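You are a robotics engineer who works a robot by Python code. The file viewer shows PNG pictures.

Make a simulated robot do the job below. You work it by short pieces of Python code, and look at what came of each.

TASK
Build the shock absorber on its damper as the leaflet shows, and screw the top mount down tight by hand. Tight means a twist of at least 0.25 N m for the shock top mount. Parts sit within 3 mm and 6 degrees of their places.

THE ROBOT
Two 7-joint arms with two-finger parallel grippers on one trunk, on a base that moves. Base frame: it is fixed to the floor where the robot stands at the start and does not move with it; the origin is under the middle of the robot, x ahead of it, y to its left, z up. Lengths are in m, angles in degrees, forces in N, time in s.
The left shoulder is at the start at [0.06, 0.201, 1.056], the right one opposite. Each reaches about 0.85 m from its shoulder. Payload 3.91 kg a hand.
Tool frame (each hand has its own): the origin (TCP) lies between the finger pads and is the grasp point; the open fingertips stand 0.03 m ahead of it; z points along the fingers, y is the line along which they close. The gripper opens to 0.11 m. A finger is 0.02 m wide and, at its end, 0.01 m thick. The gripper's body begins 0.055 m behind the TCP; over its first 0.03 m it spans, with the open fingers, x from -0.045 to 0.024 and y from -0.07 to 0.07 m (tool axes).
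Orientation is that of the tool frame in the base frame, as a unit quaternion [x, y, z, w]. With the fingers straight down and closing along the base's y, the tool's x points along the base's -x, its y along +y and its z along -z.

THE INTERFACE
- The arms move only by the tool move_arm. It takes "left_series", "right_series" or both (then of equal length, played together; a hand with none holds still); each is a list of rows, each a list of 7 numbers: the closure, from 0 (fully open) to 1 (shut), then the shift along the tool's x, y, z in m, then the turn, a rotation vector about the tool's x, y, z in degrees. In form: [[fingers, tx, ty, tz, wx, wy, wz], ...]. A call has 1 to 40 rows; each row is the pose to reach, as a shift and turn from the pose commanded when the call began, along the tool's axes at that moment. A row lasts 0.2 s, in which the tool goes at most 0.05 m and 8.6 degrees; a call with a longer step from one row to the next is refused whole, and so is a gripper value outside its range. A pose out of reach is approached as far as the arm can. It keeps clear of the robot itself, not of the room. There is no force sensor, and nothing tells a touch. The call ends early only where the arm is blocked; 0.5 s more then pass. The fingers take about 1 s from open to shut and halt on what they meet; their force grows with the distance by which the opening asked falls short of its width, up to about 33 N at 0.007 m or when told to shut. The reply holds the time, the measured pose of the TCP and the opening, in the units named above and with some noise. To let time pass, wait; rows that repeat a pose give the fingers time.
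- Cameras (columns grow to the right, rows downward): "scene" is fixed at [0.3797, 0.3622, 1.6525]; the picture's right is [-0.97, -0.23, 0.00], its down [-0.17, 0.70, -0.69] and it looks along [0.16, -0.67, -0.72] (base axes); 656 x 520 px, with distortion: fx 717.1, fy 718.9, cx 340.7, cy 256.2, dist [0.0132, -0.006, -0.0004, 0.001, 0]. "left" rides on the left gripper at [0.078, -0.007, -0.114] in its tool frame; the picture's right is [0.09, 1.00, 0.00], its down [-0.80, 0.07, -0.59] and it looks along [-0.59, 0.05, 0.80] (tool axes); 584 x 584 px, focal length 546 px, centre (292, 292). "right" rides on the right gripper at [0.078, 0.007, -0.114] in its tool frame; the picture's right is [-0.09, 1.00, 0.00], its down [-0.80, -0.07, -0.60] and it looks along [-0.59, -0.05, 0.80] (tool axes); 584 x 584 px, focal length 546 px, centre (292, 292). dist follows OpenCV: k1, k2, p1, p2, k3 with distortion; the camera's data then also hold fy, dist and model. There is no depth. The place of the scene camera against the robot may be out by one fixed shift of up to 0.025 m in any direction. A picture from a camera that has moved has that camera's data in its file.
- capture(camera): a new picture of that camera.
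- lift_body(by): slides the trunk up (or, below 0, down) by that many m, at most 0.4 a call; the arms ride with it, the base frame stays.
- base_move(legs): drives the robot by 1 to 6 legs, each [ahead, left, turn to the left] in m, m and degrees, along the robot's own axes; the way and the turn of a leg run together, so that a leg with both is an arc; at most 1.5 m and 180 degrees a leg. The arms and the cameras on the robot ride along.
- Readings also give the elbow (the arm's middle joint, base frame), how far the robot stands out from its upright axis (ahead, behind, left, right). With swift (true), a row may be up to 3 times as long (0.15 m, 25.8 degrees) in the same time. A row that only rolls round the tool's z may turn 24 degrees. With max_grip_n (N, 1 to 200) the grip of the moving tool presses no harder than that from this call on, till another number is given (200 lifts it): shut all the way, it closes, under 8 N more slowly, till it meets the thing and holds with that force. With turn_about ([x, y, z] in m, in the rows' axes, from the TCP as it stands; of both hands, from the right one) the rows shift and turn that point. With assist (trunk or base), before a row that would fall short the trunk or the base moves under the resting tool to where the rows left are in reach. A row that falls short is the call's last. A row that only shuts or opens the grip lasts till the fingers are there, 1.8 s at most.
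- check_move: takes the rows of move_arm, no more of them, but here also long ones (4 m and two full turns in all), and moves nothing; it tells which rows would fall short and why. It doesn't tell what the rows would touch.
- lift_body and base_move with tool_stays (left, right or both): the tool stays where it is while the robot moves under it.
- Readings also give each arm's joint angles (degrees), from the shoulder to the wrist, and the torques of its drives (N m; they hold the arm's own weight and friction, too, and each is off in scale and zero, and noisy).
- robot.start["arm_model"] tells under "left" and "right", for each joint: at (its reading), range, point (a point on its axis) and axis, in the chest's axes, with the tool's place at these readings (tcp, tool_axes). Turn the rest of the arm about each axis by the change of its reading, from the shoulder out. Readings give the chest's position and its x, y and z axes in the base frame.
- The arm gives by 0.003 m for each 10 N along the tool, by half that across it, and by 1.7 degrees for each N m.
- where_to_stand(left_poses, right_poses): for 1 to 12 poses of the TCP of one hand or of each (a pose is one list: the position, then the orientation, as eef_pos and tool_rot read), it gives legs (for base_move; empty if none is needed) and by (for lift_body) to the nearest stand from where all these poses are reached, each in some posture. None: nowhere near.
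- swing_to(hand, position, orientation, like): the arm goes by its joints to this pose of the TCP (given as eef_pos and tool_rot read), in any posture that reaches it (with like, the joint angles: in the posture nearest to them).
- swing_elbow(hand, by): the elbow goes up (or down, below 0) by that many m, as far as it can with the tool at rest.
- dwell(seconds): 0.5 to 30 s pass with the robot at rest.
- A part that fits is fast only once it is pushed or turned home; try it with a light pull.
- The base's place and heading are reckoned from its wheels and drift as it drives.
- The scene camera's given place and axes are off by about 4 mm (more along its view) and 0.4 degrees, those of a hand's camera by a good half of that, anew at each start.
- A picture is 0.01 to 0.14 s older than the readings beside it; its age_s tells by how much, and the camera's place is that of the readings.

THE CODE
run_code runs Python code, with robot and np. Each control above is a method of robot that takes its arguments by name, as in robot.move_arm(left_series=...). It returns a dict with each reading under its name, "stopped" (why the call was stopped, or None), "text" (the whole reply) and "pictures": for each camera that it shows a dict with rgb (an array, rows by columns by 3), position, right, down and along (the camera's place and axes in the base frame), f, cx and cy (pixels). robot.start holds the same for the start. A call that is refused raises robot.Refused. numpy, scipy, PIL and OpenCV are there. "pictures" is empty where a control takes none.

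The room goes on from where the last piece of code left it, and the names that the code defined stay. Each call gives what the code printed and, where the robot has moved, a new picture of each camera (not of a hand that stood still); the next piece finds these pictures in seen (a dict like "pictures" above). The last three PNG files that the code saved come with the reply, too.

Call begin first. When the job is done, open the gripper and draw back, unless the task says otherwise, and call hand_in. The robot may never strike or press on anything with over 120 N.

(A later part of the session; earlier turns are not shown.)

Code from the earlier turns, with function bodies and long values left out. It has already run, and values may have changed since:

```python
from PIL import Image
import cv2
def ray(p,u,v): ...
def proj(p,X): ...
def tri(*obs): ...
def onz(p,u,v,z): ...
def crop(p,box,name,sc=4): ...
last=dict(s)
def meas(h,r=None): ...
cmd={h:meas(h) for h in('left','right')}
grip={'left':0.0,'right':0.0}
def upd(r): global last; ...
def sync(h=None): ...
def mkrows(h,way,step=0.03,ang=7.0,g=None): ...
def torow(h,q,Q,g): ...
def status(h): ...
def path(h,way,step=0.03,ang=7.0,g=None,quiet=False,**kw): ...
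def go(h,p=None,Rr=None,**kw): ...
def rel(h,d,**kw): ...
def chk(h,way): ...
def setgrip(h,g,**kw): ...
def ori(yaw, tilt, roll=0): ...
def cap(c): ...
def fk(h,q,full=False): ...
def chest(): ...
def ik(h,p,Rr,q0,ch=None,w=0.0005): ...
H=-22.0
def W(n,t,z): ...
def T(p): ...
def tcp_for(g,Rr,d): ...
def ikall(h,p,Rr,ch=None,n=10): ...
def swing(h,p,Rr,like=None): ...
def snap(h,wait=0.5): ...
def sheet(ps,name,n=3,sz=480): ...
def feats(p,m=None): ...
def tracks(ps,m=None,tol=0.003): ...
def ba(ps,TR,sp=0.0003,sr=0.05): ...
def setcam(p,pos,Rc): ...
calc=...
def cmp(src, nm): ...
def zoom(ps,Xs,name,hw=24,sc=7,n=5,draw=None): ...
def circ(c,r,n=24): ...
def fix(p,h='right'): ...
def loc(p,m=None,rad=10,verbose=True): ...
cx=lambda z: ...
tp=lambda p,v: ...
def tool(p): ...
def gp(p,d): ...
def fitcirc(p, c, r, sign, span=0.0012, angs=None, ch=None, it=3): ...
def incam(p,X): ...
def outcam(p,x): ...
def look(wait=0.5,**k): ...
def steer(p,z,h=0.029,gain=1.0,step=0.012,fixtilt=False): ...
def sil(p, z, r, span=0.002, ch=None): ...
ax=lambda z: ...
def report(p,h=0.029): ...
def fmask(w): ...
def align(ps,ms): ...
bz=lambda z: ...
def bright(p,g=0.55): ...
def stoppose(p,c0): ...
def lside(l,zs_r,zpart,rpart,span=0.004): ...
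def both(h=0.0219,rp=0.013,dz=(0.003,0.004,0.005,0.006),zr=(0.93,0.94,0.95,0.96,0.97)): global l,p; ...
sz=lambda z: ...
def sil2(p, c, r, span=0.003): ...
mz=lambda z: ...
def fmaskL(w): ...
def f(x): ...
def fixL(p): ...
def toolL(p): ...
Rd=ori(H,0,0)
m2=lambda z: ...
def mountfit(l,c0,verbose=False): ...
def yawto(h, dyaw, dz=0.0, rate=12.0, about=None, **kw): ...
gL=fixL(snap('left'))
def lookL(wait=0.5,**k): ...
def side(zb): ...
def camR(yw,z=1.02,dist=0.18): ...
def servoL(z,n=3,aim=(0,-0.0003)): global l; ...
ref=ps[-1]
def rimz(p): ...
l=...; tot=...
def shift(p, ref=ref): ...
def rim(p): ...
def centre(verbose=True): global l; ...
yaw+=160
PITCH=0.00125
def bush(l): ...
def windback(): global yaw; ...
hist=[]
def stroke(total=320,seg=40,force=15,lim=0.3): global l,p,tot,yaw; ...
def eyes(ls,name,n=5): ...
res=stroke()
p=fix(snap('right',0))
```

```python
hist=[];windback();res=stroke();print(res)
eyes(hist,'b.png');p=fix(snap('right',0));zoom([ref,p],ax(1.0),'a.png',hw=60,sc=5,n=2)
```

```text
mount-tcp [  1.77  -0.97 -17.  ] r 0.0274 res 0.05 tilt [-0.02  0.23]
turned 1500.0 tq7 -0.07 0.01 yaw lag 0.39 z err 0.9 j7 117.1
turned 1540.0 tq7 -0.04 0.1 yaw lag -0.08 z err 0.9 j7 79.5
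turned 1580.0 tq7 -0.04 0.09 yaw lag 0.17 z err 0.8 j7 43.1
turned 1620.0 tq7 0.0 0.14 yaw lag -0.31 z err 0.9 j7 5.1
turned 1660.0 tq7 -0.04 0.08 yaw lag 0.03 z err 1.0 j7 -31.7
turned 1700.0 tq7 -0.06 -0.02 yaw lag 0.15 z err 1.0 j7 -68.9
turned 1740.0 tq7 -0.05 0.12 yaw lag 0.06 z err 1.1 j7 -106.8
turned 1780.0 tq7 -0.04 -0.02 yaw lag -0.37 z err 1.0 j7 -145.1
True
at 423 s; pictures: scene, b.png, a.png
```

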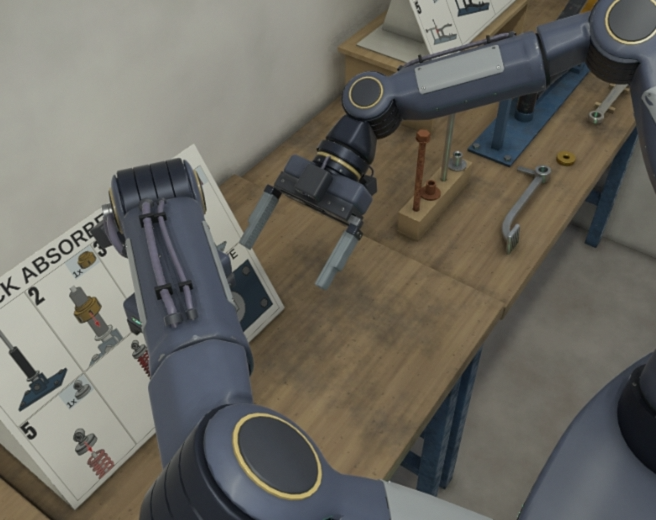

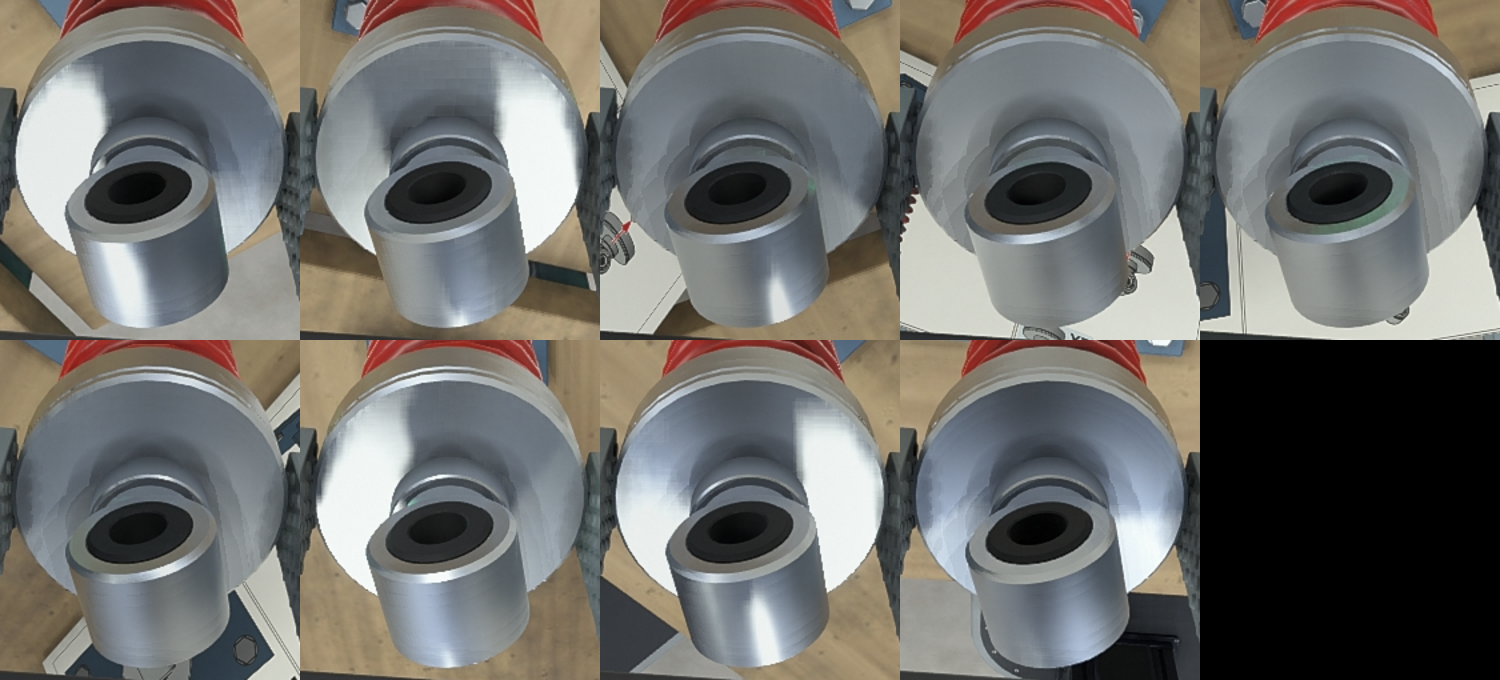

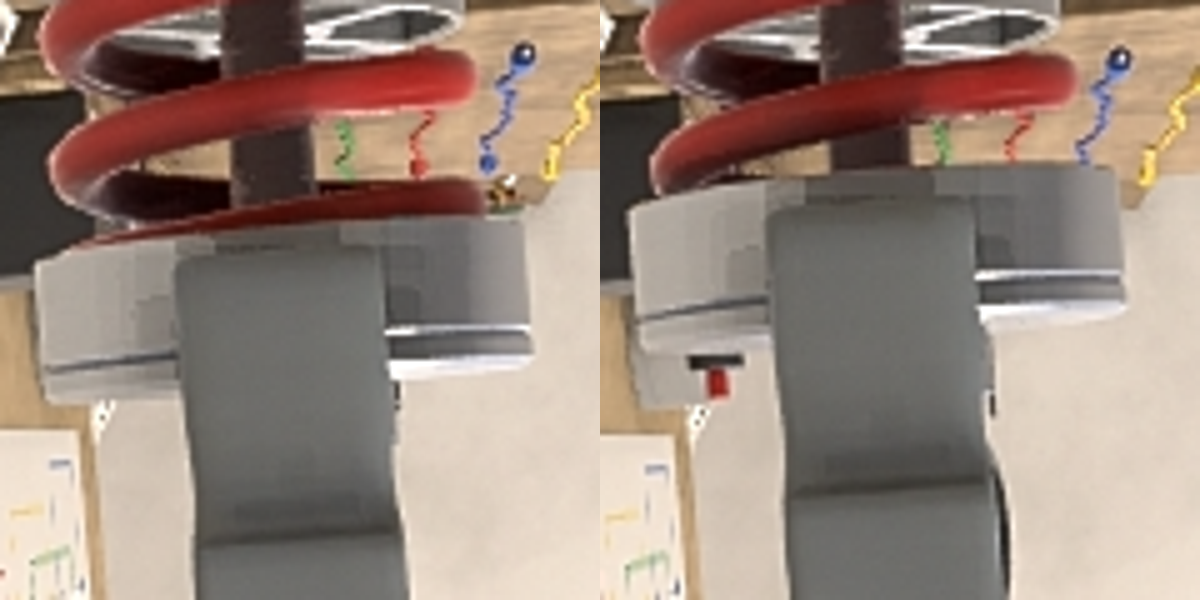

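```python
hist=[];rel('left',[0.0005,-0.0003,0],quiet=True);windback();res=stroke(seg=20);print(res)
eyes(hist[-10:],'b.png');p=fix(snap('right',0));zoom([ref,p],ax(1.0),'a.png',hw=60,sc=5,n=2)
```

```text
mount-tcp [  0.45  -0.24 -17.  ] r 0.0274 res 0.05 tilt [ 0.04 -0.17]
turned 1800.0 tq7 -0.25 -0.18 yaw lag 0.35 z err 1.8 j7 135.6
turned 1820.0 tq7 -0.4 -0.3 yaw lag 0.48 z err 1.9 j7 117.0
False
at 434 s; pictures: scene, left, b.png, a.png
```

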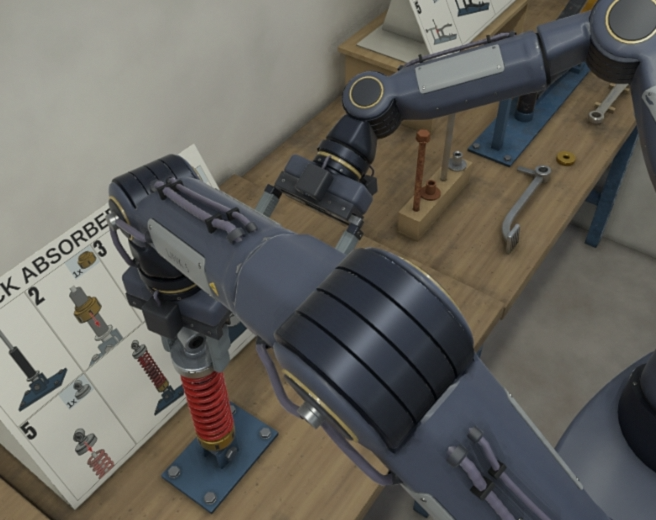

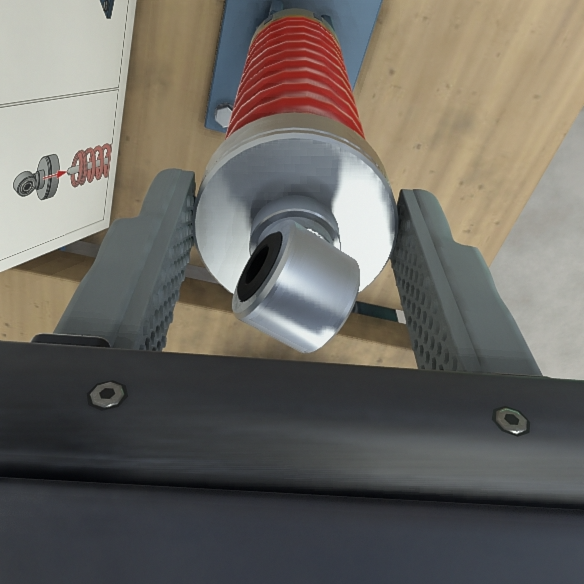

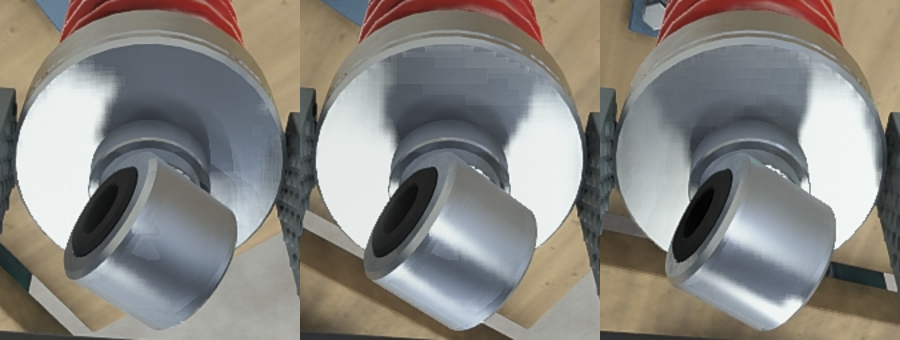

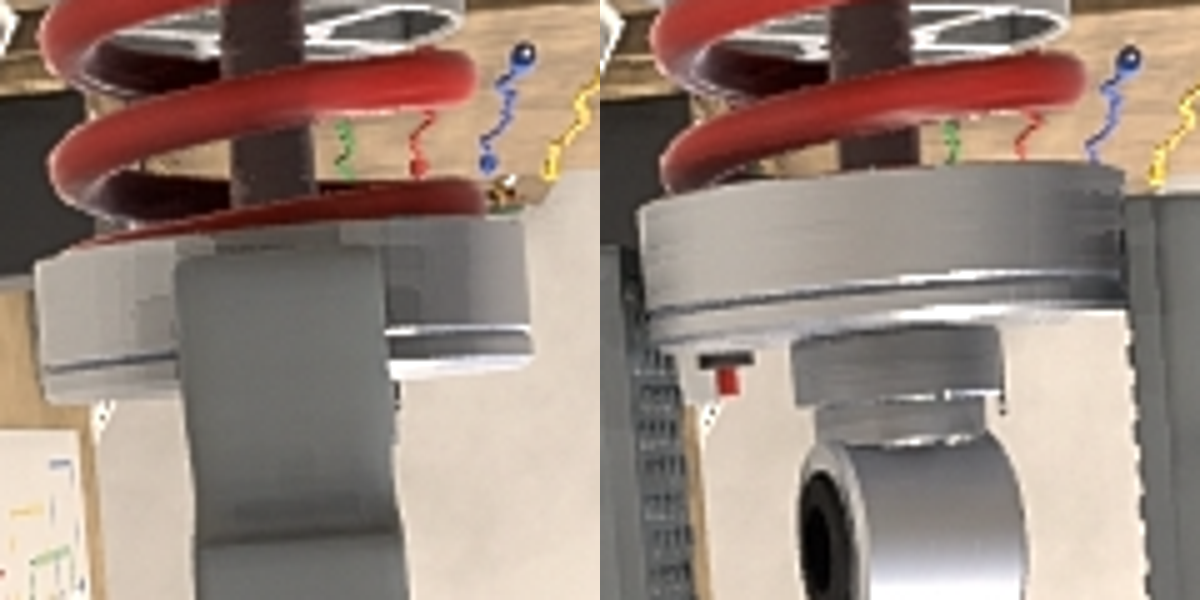

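```python
grip['left']=0.33;upd(robot.move_arm(left_series=[[0.33,0,0,0,0,0,0]]))
yawto('left',0-yaw,rate=16,quiet=True);yaw=0.0
le=lookL();pe=fix(snap('right',0))
# plate heading from its bolts (calibration views)
c=calc[7];bl=[onz(c,u*584/480,(v-960)*584/480,0.773) for u,v in[(212,1166),(324,1166),(211,1228),(325,1228)]]
print([T(x) for x in bl]);print('plate heading vs bench frame',[np.degrees(np.arctan2(-T(a-b)[0],T(a-b)[1])) for a,b in[(bl[0],bl[1]),(bl[2],bl[3])]])
def eyemodel(yw,ze,r=0.014,hl=0.011):
    u=np.array([np.cos(np.radians(yw+H)),np.sin(np.radians(yw+H)),0]);w=np.array([-u[1],u[0],0]);a=np.arange(24)*np.pi/12;c=ax(ze)
    return np.vstack([c+s*hl*u+r*(np.outer(np.cos(a),w)+np.outer(np.sin(a),[0,0,1])) for s in(-1,1)])
zoom([le,pe],ax(1.026),'a.png',hw=90,sc=5,n=2,draw=eyemodel(-10,1.026))
```

```text
loc 25 in 23 med 0.17 d mm [ 0.5 -2.  -0.9] deg [-0.29 -0.01 -0.03]
[array([0.6614, 0.2289, 0.773 ]), array([0.6622, 0.1146, 0.773 ]), array([0.5967, 0.2275, 0.773 ]), array([0.5983, 0.1149, 0.773 ])]
plate heading vs bench frame [np.float64(0.36589036839272937), np.float64(0.8071968883693463)]
at 437 s; pictures: scene, left, a.png
```

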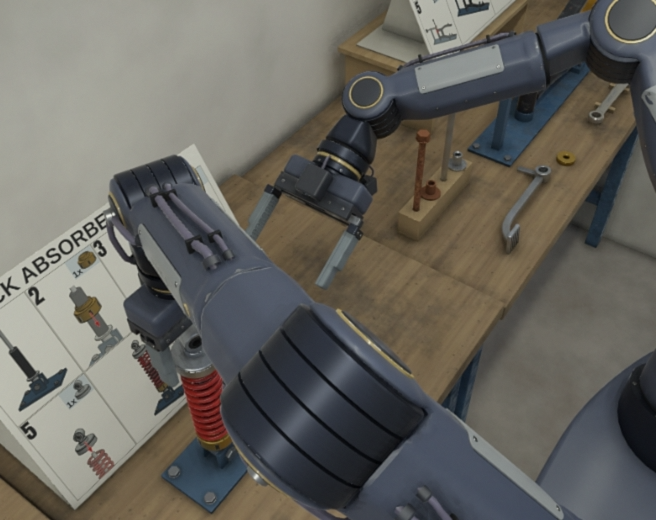

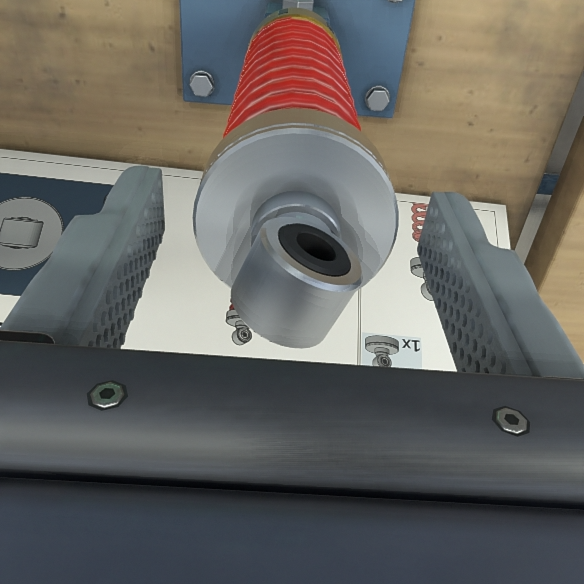

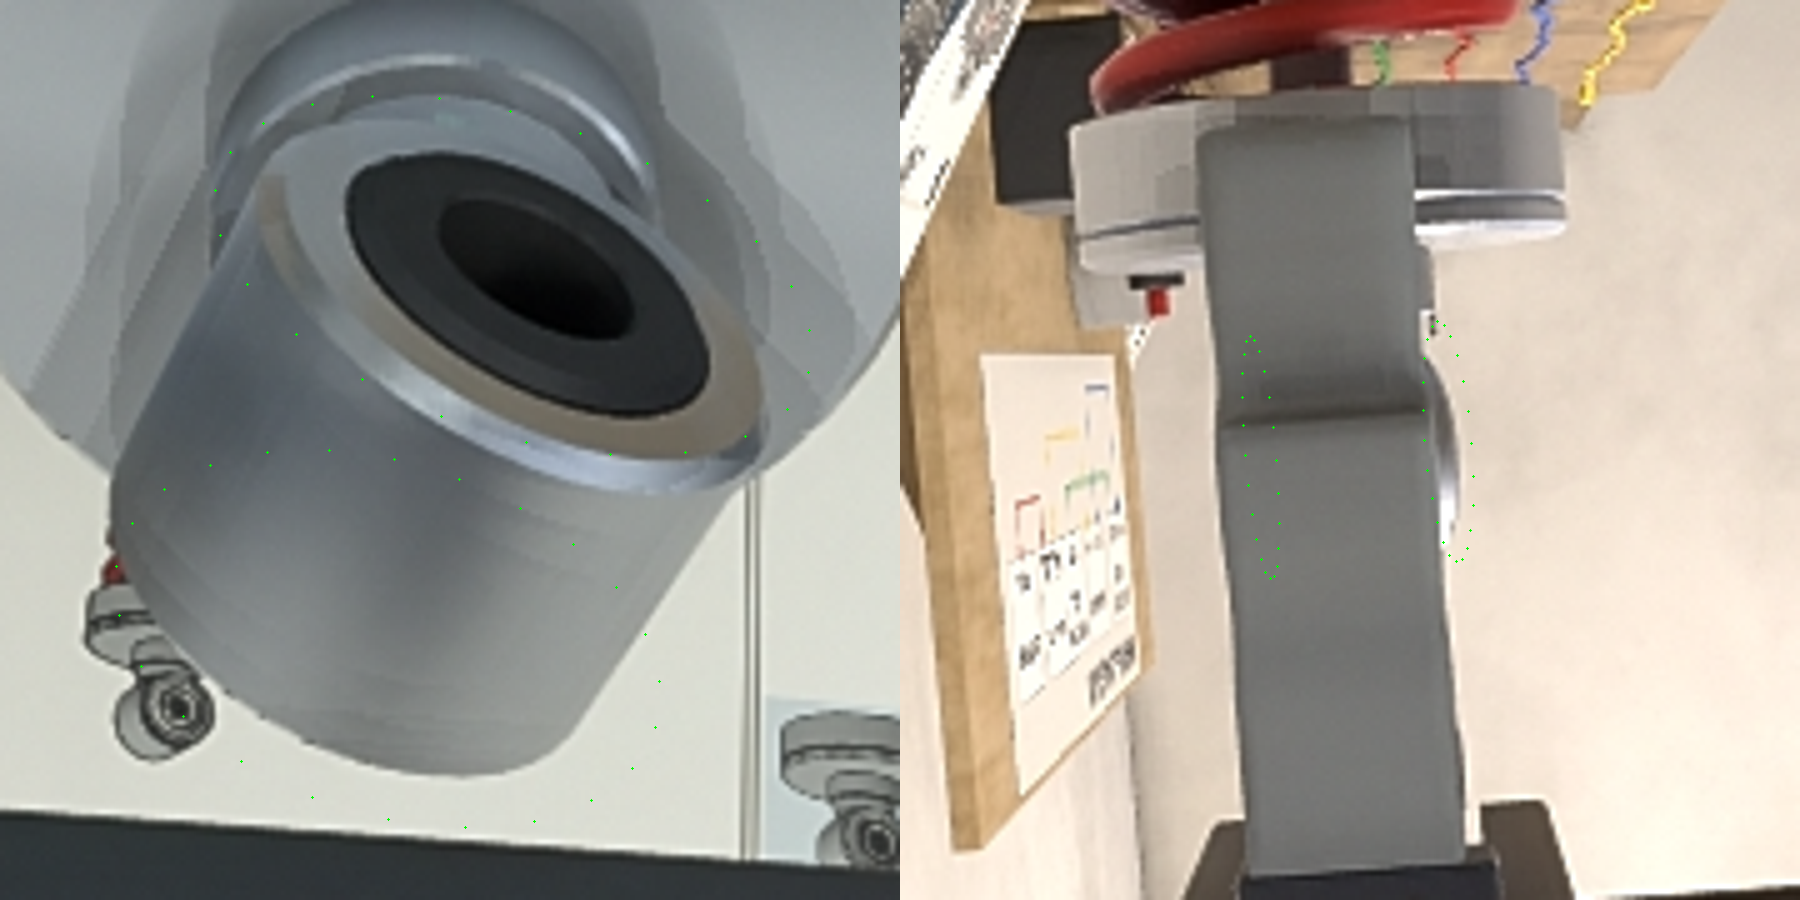

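```python
def fiteye(l,c0,y0):
    # outline of the eye and the bush's edge, picked by hand, against a cylinder model
    pass
o=np.round(proj(le,ax(1.026)))-90
def px(x,y): return (o[0]+x/5-.5,o[1]+y/5-.5)
# the two straight outline edges of the eye: each spans a plane with the camera; the axis lies in both
def axisdir(l,e1,e2):
    n=[np.cross(ray(l,*a)[1],ray(l,*b)[1]) for a,b in(e1,e2)];out=[]
    for k in n:
        d=np.cross(k,[0,0,1.0]);d=T(d*np.sign(T(d)[0]));out.append(round(np.degrees(np.arctan2(d[1],d[0])),1))
    return out
print('now',axisdir(le,(px(250,205),px(125,450)),(px(750,482),px(575,725))))
crop(gL,(220,200,380,370),'a.png',6)
```

```text
now [np.float64(-20.3), np.float64(-21.6)]
at 437 s; pictures: a.png
```

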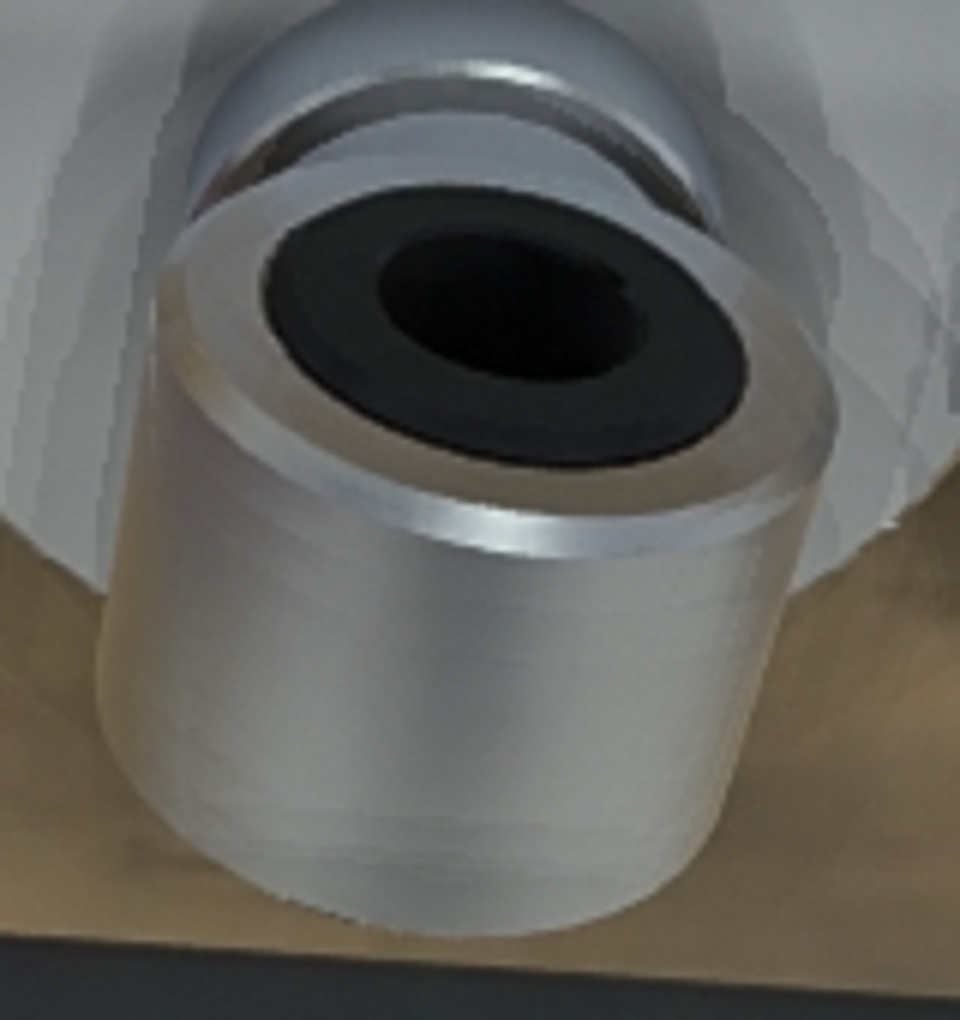

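```python
q6=lambda x,y:(220+x/6-.5,200+y/6-.5)
print('start',axisdir(gL,(q6(150,345),q6(100,630)),(q6(822,485),q6(728,780))))
```

```text
start [np.float64(-6.1), np.float64(-5.5)]
at 437 s; pictures: none, as the robot has not moved
```

```python
centre()
grip['left']=1.0;upd(robot.move_arm(left_series=[[1.0,0,0,0,0,0,0]],max_grip_n=25))
l0=fixL(snap('left'));eye0=-21.5-0.0;y0=np.degrees((toolL(l0)[1]*Rd.inv()).as_rotvec())[2]
def stepyaw(d):
    global yaw
    ok=yawto('left',d,dz=PITCH*d/360,rate=8,quiet=True);yaw+=d
    tq=last['left_joint torques'][6];y=np.degrees((meas('left')[1]*Rd.inv()).as_rotvec())[2]
    return round(eye0+y-y0,1),tq
back=[stepyaw(5) for i in range(11)];print('back',[(float(a),b) for a,b in back])
fw=[]
for i in range(19):
    fw.append(stepyaw(-3))
    if fw[-1][1]<-0.5: break
print('fwd',[(float(a),b) for a,b in fw])
l1=fixL(snap('left'));eyes([l0,l1],'a.png');status('left')
```

```text
mount-tcp [ -1.75   0.48 -17.  ] r 0.0272 res 0.05 tilt [ 0.09 -0.19]
back [(-17.2, 0.36), (-12.1, 0.31), (-7.3, 0.29), (-1.7, 0.23), (3.4, 0.13), (8.1, 0.12), (13.4, 0.12), (18.4, 0.07), (23.1, 0.13), (28.4, 0.11), (33.4, 0.12)]
fwd [(30.7, -0.02), (27.9, -0.03), (24.9, -0.05), (21.8, -0.06), (19.0, -0.03), (16.0, -0.05), (12.4, -0.04), (10.0, -0.03), (7.0, -0.02), (3.9, -0.07), (0.6, -0.14), (-2.2, -0.06), (-4.8, -0.24), (-7.9, -0.22), (-10.9, -0.22), (-13.9, -0.29), (-16.8, -0.28), (-19.8, -0.32), (-22.7, -0.37)]
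left p [ 0.6504 -0.0769  1.0204] err mm [-0.5  2.8  2.4] rot err [ 0.04 -0.36  0.82] w 0.0551 q [1.3, 39.0, 19.2, 74.3, -32.8, 75.9, 23.5] tq [-7.03, -12.78, 3.1, -5.79, 0.32, 0.15, -0.43]
at 454 s; pictures: scene, left, a.png
```

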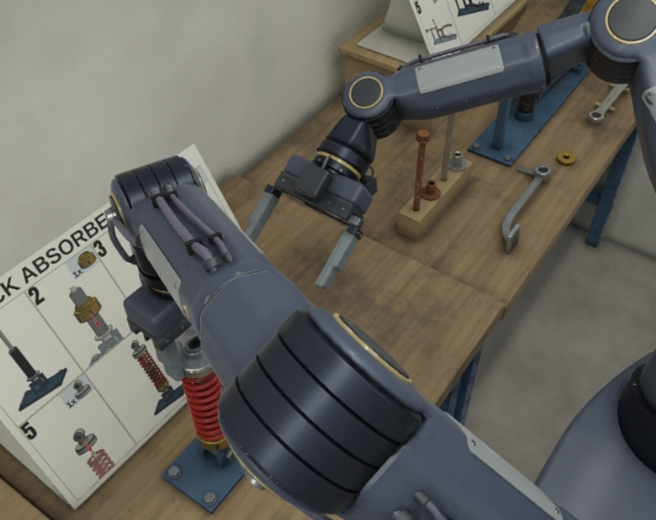

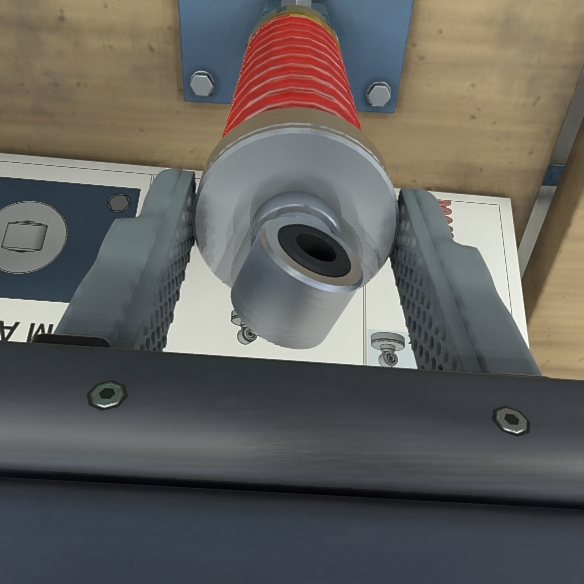

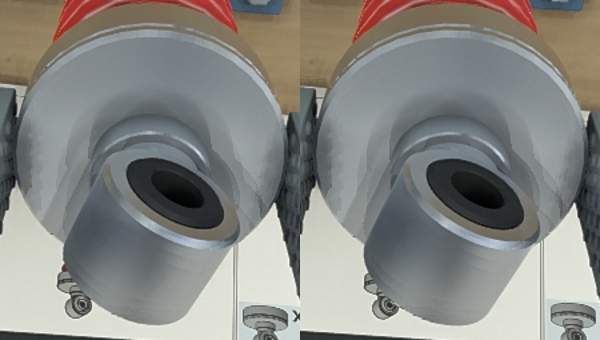

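```python
undone=0.0;eye_now=eye0+yaw+0.3;print('eye',eye_now,'hand yaw',yaw)
def unscrew(d,extra=0.0):
    global yaw,undone
    ok=yawto('left',d,dz=PITCH*d/360+extra,rate=10,quiet=True);yaw+=d;undone+=d
    print('undone',undone,'tq7',last['left_joint torques'][6],'z err',round((meas('left')[0][2]-cmd['left'][0][2])*1000,1),'j7',last['left_joint angles'][6]);return ok
def regrip(to,force):
    global yaw,l
    grip['left']=0.33;upd(robot.move_arm(left_series=[[0.33,0,0,0,0,0,0]]))
    yawto('left',to-yaw,rate=18,quiet=True);yaw=float(to);centre()
    grip['left']=1.0;upd(robot.move_arm(left_series=[[1.0,0,0,0,0,0,0]],max_grip_n=force));l=fixL(snap('left'))
ok=unscrew(140-yaw);hist=[]
for k in range(5):
    if not ok: break
    regrip(-180,18);hist.append(l)
    ok=unscrew(160) and unscrew(160);hist.append(fixL(snap('left')))
eyes(hist,'b.png',4);p=fix(snap('right',0));zoom([ref,p],ax(1.0),'a.png',hw=60,sc=5,n=2)
```

```text
eye -23.2 hand yaw -2.0
undone 142.0 tq7 0.1 z err 2.2 j7 153.9
   mount-tcp [  0.55   0.33 -17.  ] r 0.0274 res 0.1 tilt [ 0.02 -0.14]
undone 302.0 tq7 0.09 z err 1.1 j7 6.1
undone 462.0 tq7 0.08 z err 1.7 j7 153.6
   mount-tcp [  0.48   0.03 -17.  ] r 0.0275 res 0.09 tilt [ 0.05 -0.24]
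undone 622.0 tq7 0.06 z err 1.8 j7 6.1
undone 782.0 tq7 0.09 z err 3.5 j7 153.4
   mount-tcp [  1.75   0.07 -17.  ] r 0.0274 res 0.1 tilt [-0.08 -0.22]
undone 942.0 tq7 0.12 z err 2.8 j7 5.8
undone 1102.0 tq7 0.1 z err 2.7 j7 153.4
   mount-tcp [  0.72   0.9  -17.  ] r 0.0275 res 0.06 tilt [ 0.06 -0.11]
undone 1262.0 tq7 0.09 z err 1.4 j7 6.4
undone 1422.0 tq7 0.03 z err 0.2 j7 154.2
   mount-tcp [  0.56   0.22 -17.  ] r 0.0274 res 0.06 tilt [ 0.04 -0.23]
undone 1582.0 tq7 0.13 z err 2.2 j7 5.9
undone 1742.0 tq7 0.1 z err 2.1 j7 153.6
at 534 s; pictures: scene, left, b.png, a.png
```

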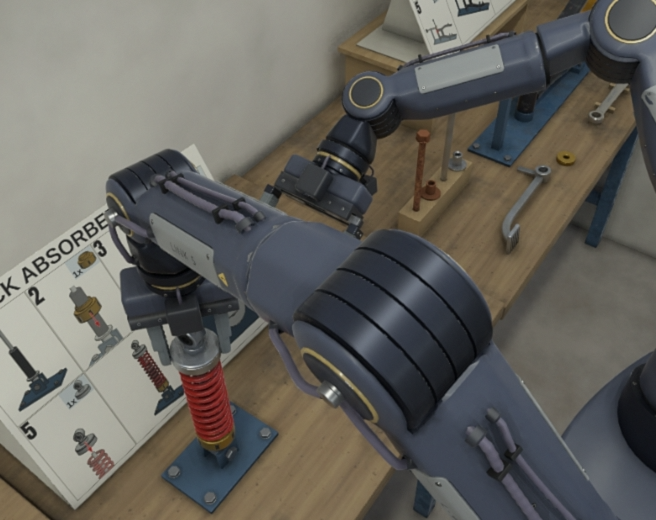

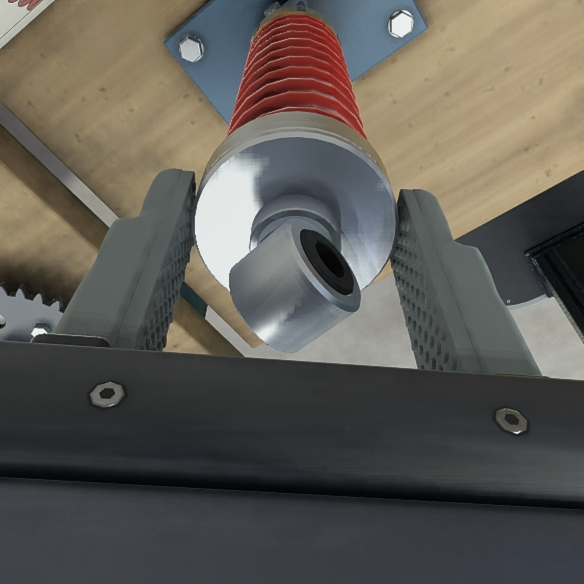

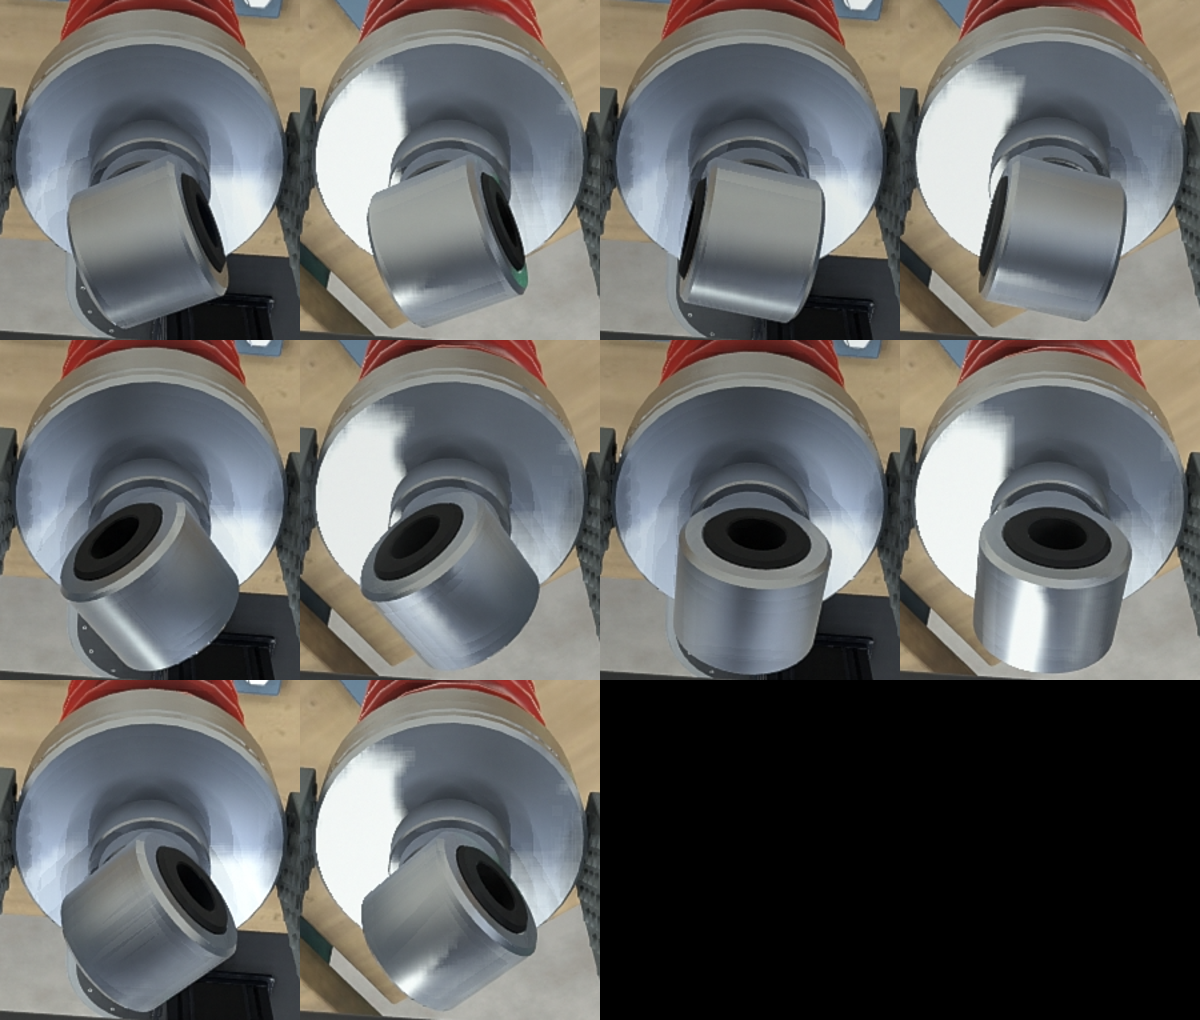

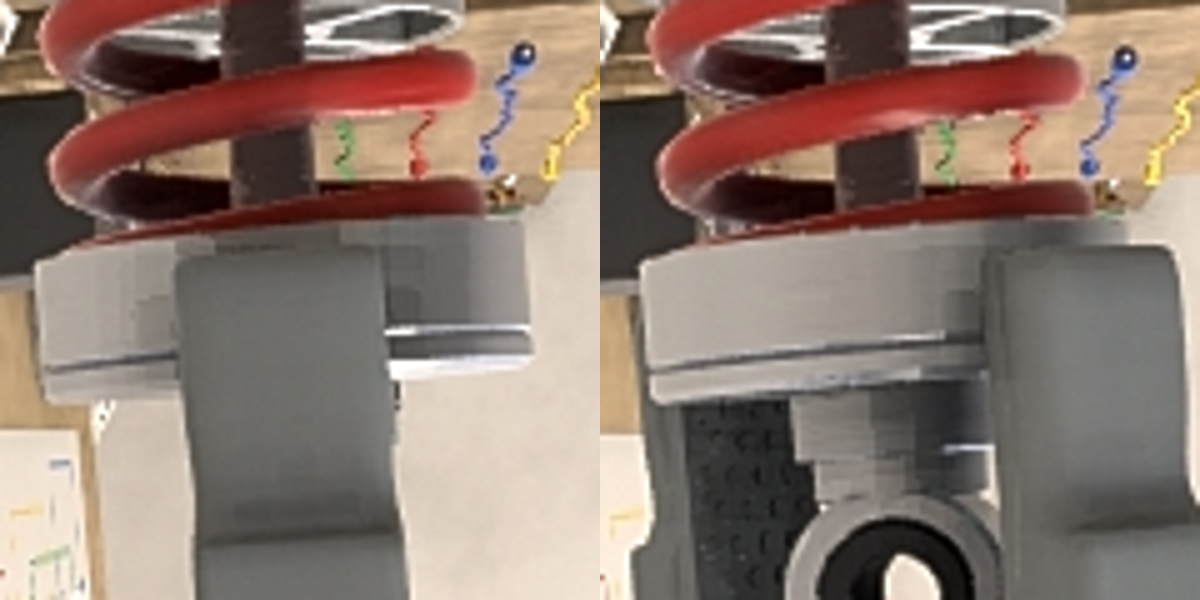

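```python
regrip(-103,25);print('rim',rim(fix(snap('right',0))))
unscrew(60,extra=0.002);print('eye',-23.2+undone-1800,'rim',rim(fix(snap('right'))))
for i in range(8):
    unscrew(21.5);p=fix(snap('right'));rz=rim(p);print('   eye',-23.2+undone-1800,'rim',rz)
    if rz[0] is None or abs(rz[0]-993.2)>0.8: break
zoom([ref,p],ax(1.0),'a.png',hw=60,sc=5,n=2)
```

```text
mount-tcp [ -0.18   1.22 -17.  ] r 0.0275 res 0.06 tilt [0.16 0.  ]
rim (992.9, -0.35)
undone 1802.0 tq7 0.09 z err 0.0 j7 -15.8
eye -21.200000000000045 rim (993.2, -0.44)
undone 1823.5 tq7 -0.01 z err 1.6 j7 4.7
   eye 0.2999999999999545 rim (994.4, -0.24)
at 544 s; pictures: scene, left, a.png
```

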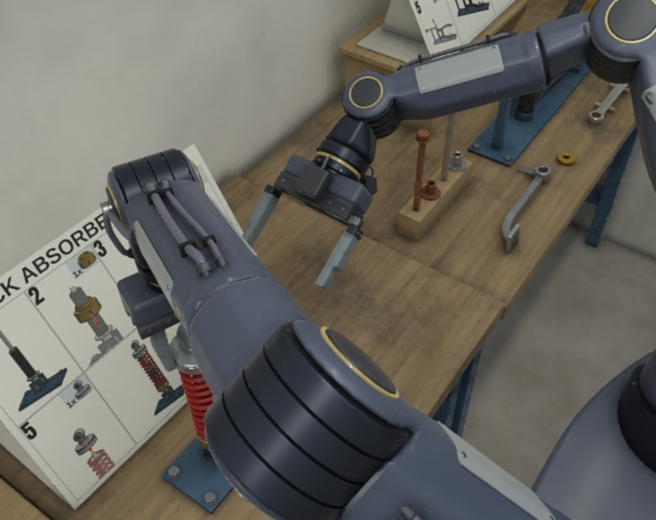

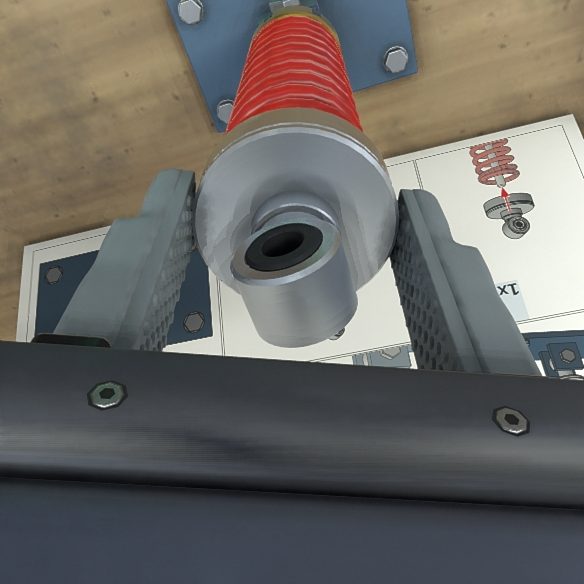

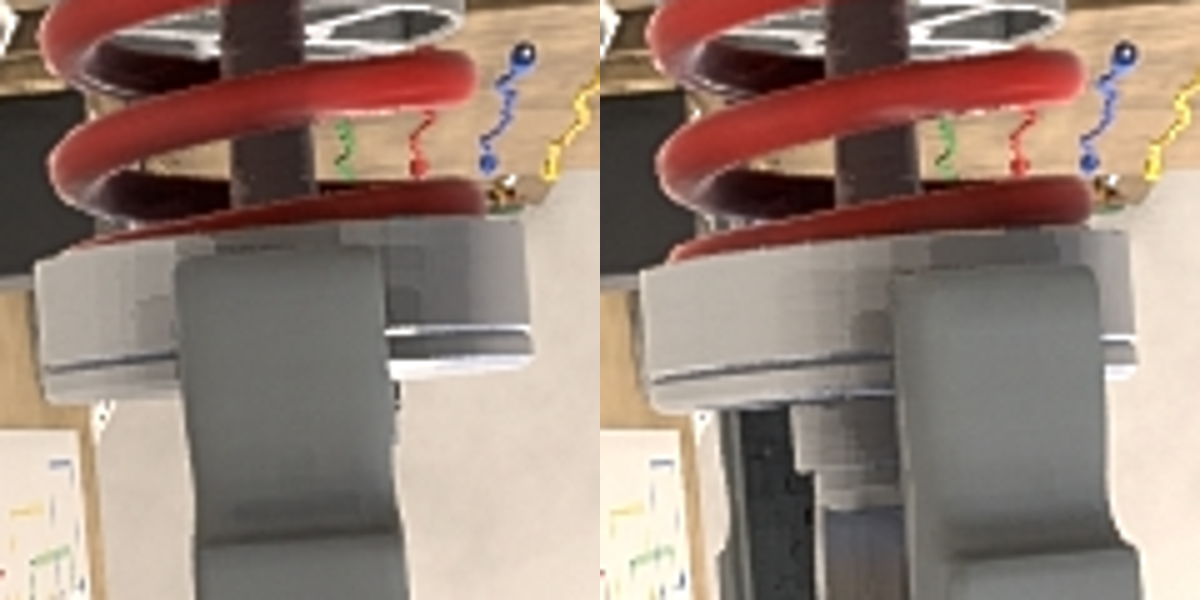

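```python
rel('left',[0,0,0.0015],quiet=True)
yawto('left',0-yaw,rate=8,quiet=True);yaw=0.0
l=lookL();P,Q=toolL(l);c,r,e=mountfit(l,P+Q.apply([0,0,0.0185]));print('mount off axis',(c-ax(c[2]))[:2]*1000,r,'rim',rim(fix(snap('right',0))))
crop(l,(220,200,380,370),'b.png',6);lstart=l
for dz in(0.0015,0.001,0.001,0.001):
    rel('left',[0,0,-dz],step=0.001,quiet=True);p=fix(snap('right'));print('cmd z',cmd['left'][0][2],'rim',rim(p),last['left_joint torques'])
yawto('left',-14,rate=4,quiet=True);yaw-=14
rel('left',[0,0,0.004],step=0.001,quiet=True);p=fix(snap('right'));print('pulled: rim',rim(p))
rel('left',[0,0,-0.0035],step=0.001,quiet=True);p=fix(snap('right'));print('back: rim',rim(p))
```

```text
loc 20 in 20 med 0.18 d mm [ 0.1  0.1 -1.1] deg [-0.3   0.13 -0.02]
mount off axis [-1.2789 -0.3189] 0.027673431681733196 rim (995.3, -0.29)
cmd z 1.026360983101819 rim (994.1, -0.27) [-7.58, -14.27, 3.55, -7.0, 0.35, 0.0, 0.03]
cmd z 1.0253609831018191 rim (993.2, -0.27) [-8.18, -13.41, 3.88, -7.07, 0.56, -0.28, 0.03]
cmd z 1.0243609831018192 rim (993.11, -0.18) [-6.85, -12.89, 2.8, -5.84, 0.35, 0.11, 0.01]
cmd z 1.0233609831018193 rim (993.2, -0.24) [-6.55, -11.89, 2.32, -5.36, 0.3, 0.18, 0.02]
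pulled: rim (995.0, -0.41)
back: rim (993.2, -0.25)
at 554 s; pictures: scene, left, b.png
```

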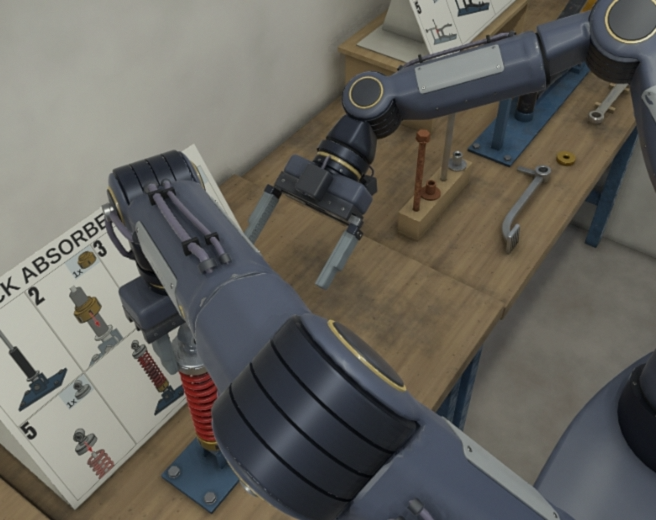

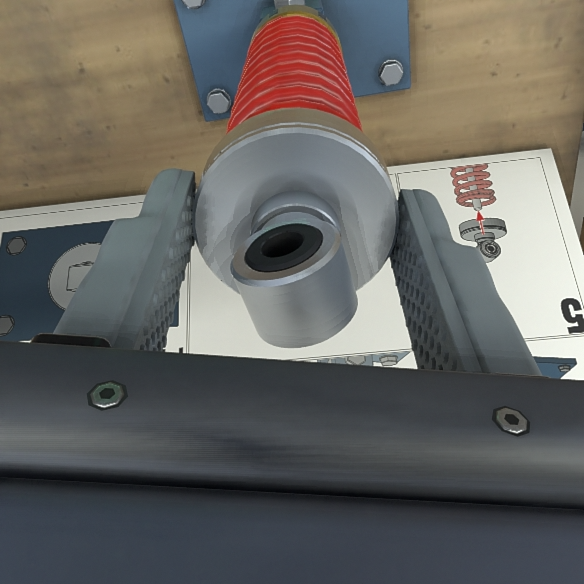

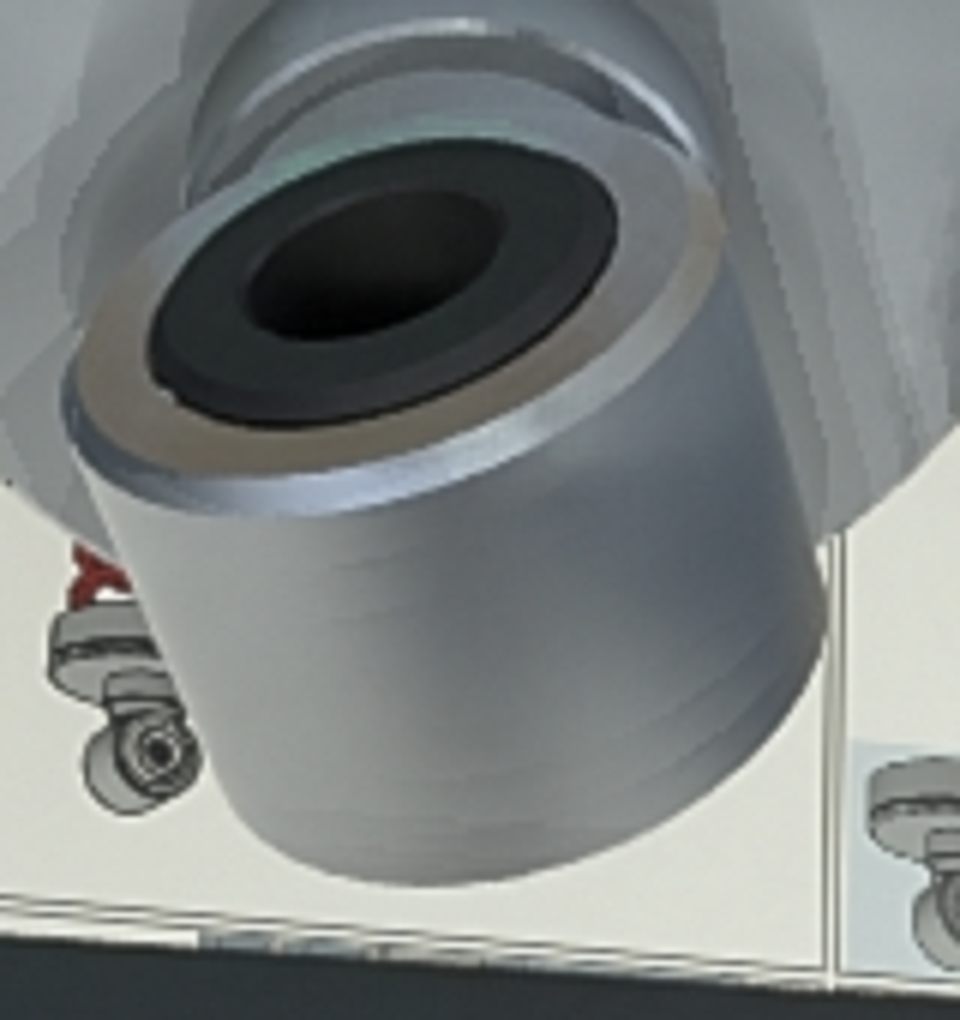

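```python
print('eye at yaw 0',axisdir(lstart,(q6(78,460),q6(228,790)),(q6(727,250),q6(820,575))))
rel('left',[0,0,0.0045],step=0.001,quiet=True)
yawto('left',0-yaw,rate=8,quiet=True);yaw=0.0
rel('left',[0,0,-0.005],step=0.001,quiet=True);p=fix(snap('right'));print('cmd z',cmd['left'][0][2],'rim',rim(p))
tot=0.0
for dy in(-60,-60,-60):
    ok=yawto('left',dy,dz=-0.0002,rate=8,quiet=True);yaw+=dy;tot-=dy
    p=fix(snap('right'));print('turned',tot,'rim',rim(p),'tq7',last['left_joint torques'][6])
rel('left',[0,0,0.004],step=0.001);p=fix(snap('right'));print('pulled',rim(p))
rel('left',[0,0,-0.0028],step=0.001);p=fix(snap('right'));print('neutral',rim(p))
```

```text
eye at yaw 0 [np.float64(22.3), np.float64(21.8)]
cmd z 1.0233609831018193 rim (993.11, -0.18)
turned 60.0 rim (993.0, -0.38) tq7 0.0
turned 120.0 rim (992.81, -0.4) tq7 -0.02
turned 180.0 rim (992.7, -0.47) tq7 -0.03
left p [ 0.6494 -0.0791  1.0257] err mm [-1.5  0.6 -1.1] rot err [0.22 0.54 0.21] w 0.0557 q [17.8, 47.3, 51.8, 73.2, -53.0, 87.8, -144.4] tq [-10.02, -16.75, 7.1, -7.9, 0.01, -1.12, -0.05]
pulled (992.6, -0.56)
left p [ 0.6493 -0.0791  1.0256] err mm [-1.6  0.6  1.6] rot err [0.09 0.45 0.1 ] w 0.0557 q [17.8, 47.3, 51.8, 73.3, -53.1, 87.6, -144.4] tq [-8.32, -13.81, 5.61, -5.65, -0.04, -1.37, 0.01]
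neutral (992.7, -0.3)
at 568 s; pictures: scene, left
```

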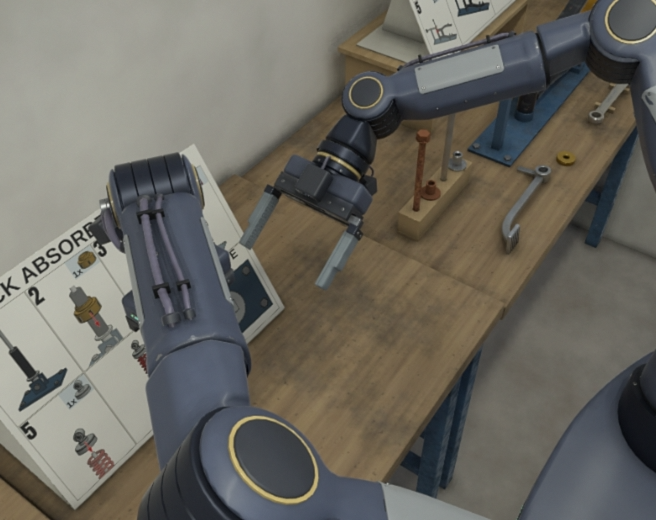

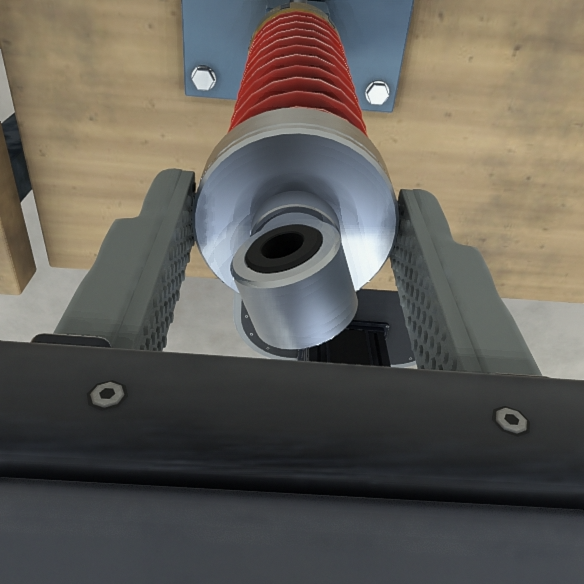

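```python
hist=[];ends=[]
for k in range(5):
    windback();n0=len(hist)
    res=stroke(seg=160,force=18);ends+=[hist[n0],hist[-1]]
    if not res: print('torque rose');break
eyes(ends,'b.png',4);p=fix(snap('right',0));zoom([ref,p],ax(1.0),'a.png',hw=60,sc=5,n=2)
```

```text
mount-tcp [  1.06   0.57 -17.  ] r 0.0274 res 0.05 tilt [-0.04  0.03]
turned 340.0 tq7 -0.05 0.02 yaw lag -0.09 z err 3.1 j7 6.1
turned 500.0 tq7 -0.01 0.16 yaw lag -0.01 z err 1.4 j7 -144.2
   mount-tcp [  0.12  -0.28 -17.  ] r 0.0274 res 0.05 tilt [-0.31 -0.07]
turned 660.0 tq7 -0.08 -0.04 yaw lag -0.31 z err 1.2 j7 6.1
turned 820.0 tq7 0.1 0.15 yaw lag -0.01 z err 0.6 j7 -144.3
   mount-tcp [  0.69  -0.02 -17.  ] r 0.0276 res 0.05 tilt [-0.15  0.12]
turned 980.0 tq7 -0.04 0.01 yaw lag 0.27 z err 2.3 j7 6.1
turned 1140.0 tq7 -0.02 0.13 yaw lag 0.1 z err 1.8 j7 -144.3
   mount-tcp [  0.76   0.12 -17.  ] r 0.0275 res 0.05 tilt [ 0.02 -0.01]
turned 1300.0 tq7 -0.06 -0.08 yaw lag 0.06 z err 2.2 j7 6.1
turned 1460.0 tq7 -0.08 0.06 yaw lag -0.15 z err 1.1 j7 -144.3
   mount-tcp [  0.42   0.48 -17.  ] r 0.0273 res 0.04 tilt [-0.08 -0.09]
turned 1620.0 tq7 -0.05 -0.01 yaw lag 0.06 z err 2.4 j7 6.5
turned 1780.0 tq7 -0.05 0.01 yaw lag -0.15 z err 1.0 j7 -144.1
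at 654 s; pictures: scene, left, b.png, a.png
```

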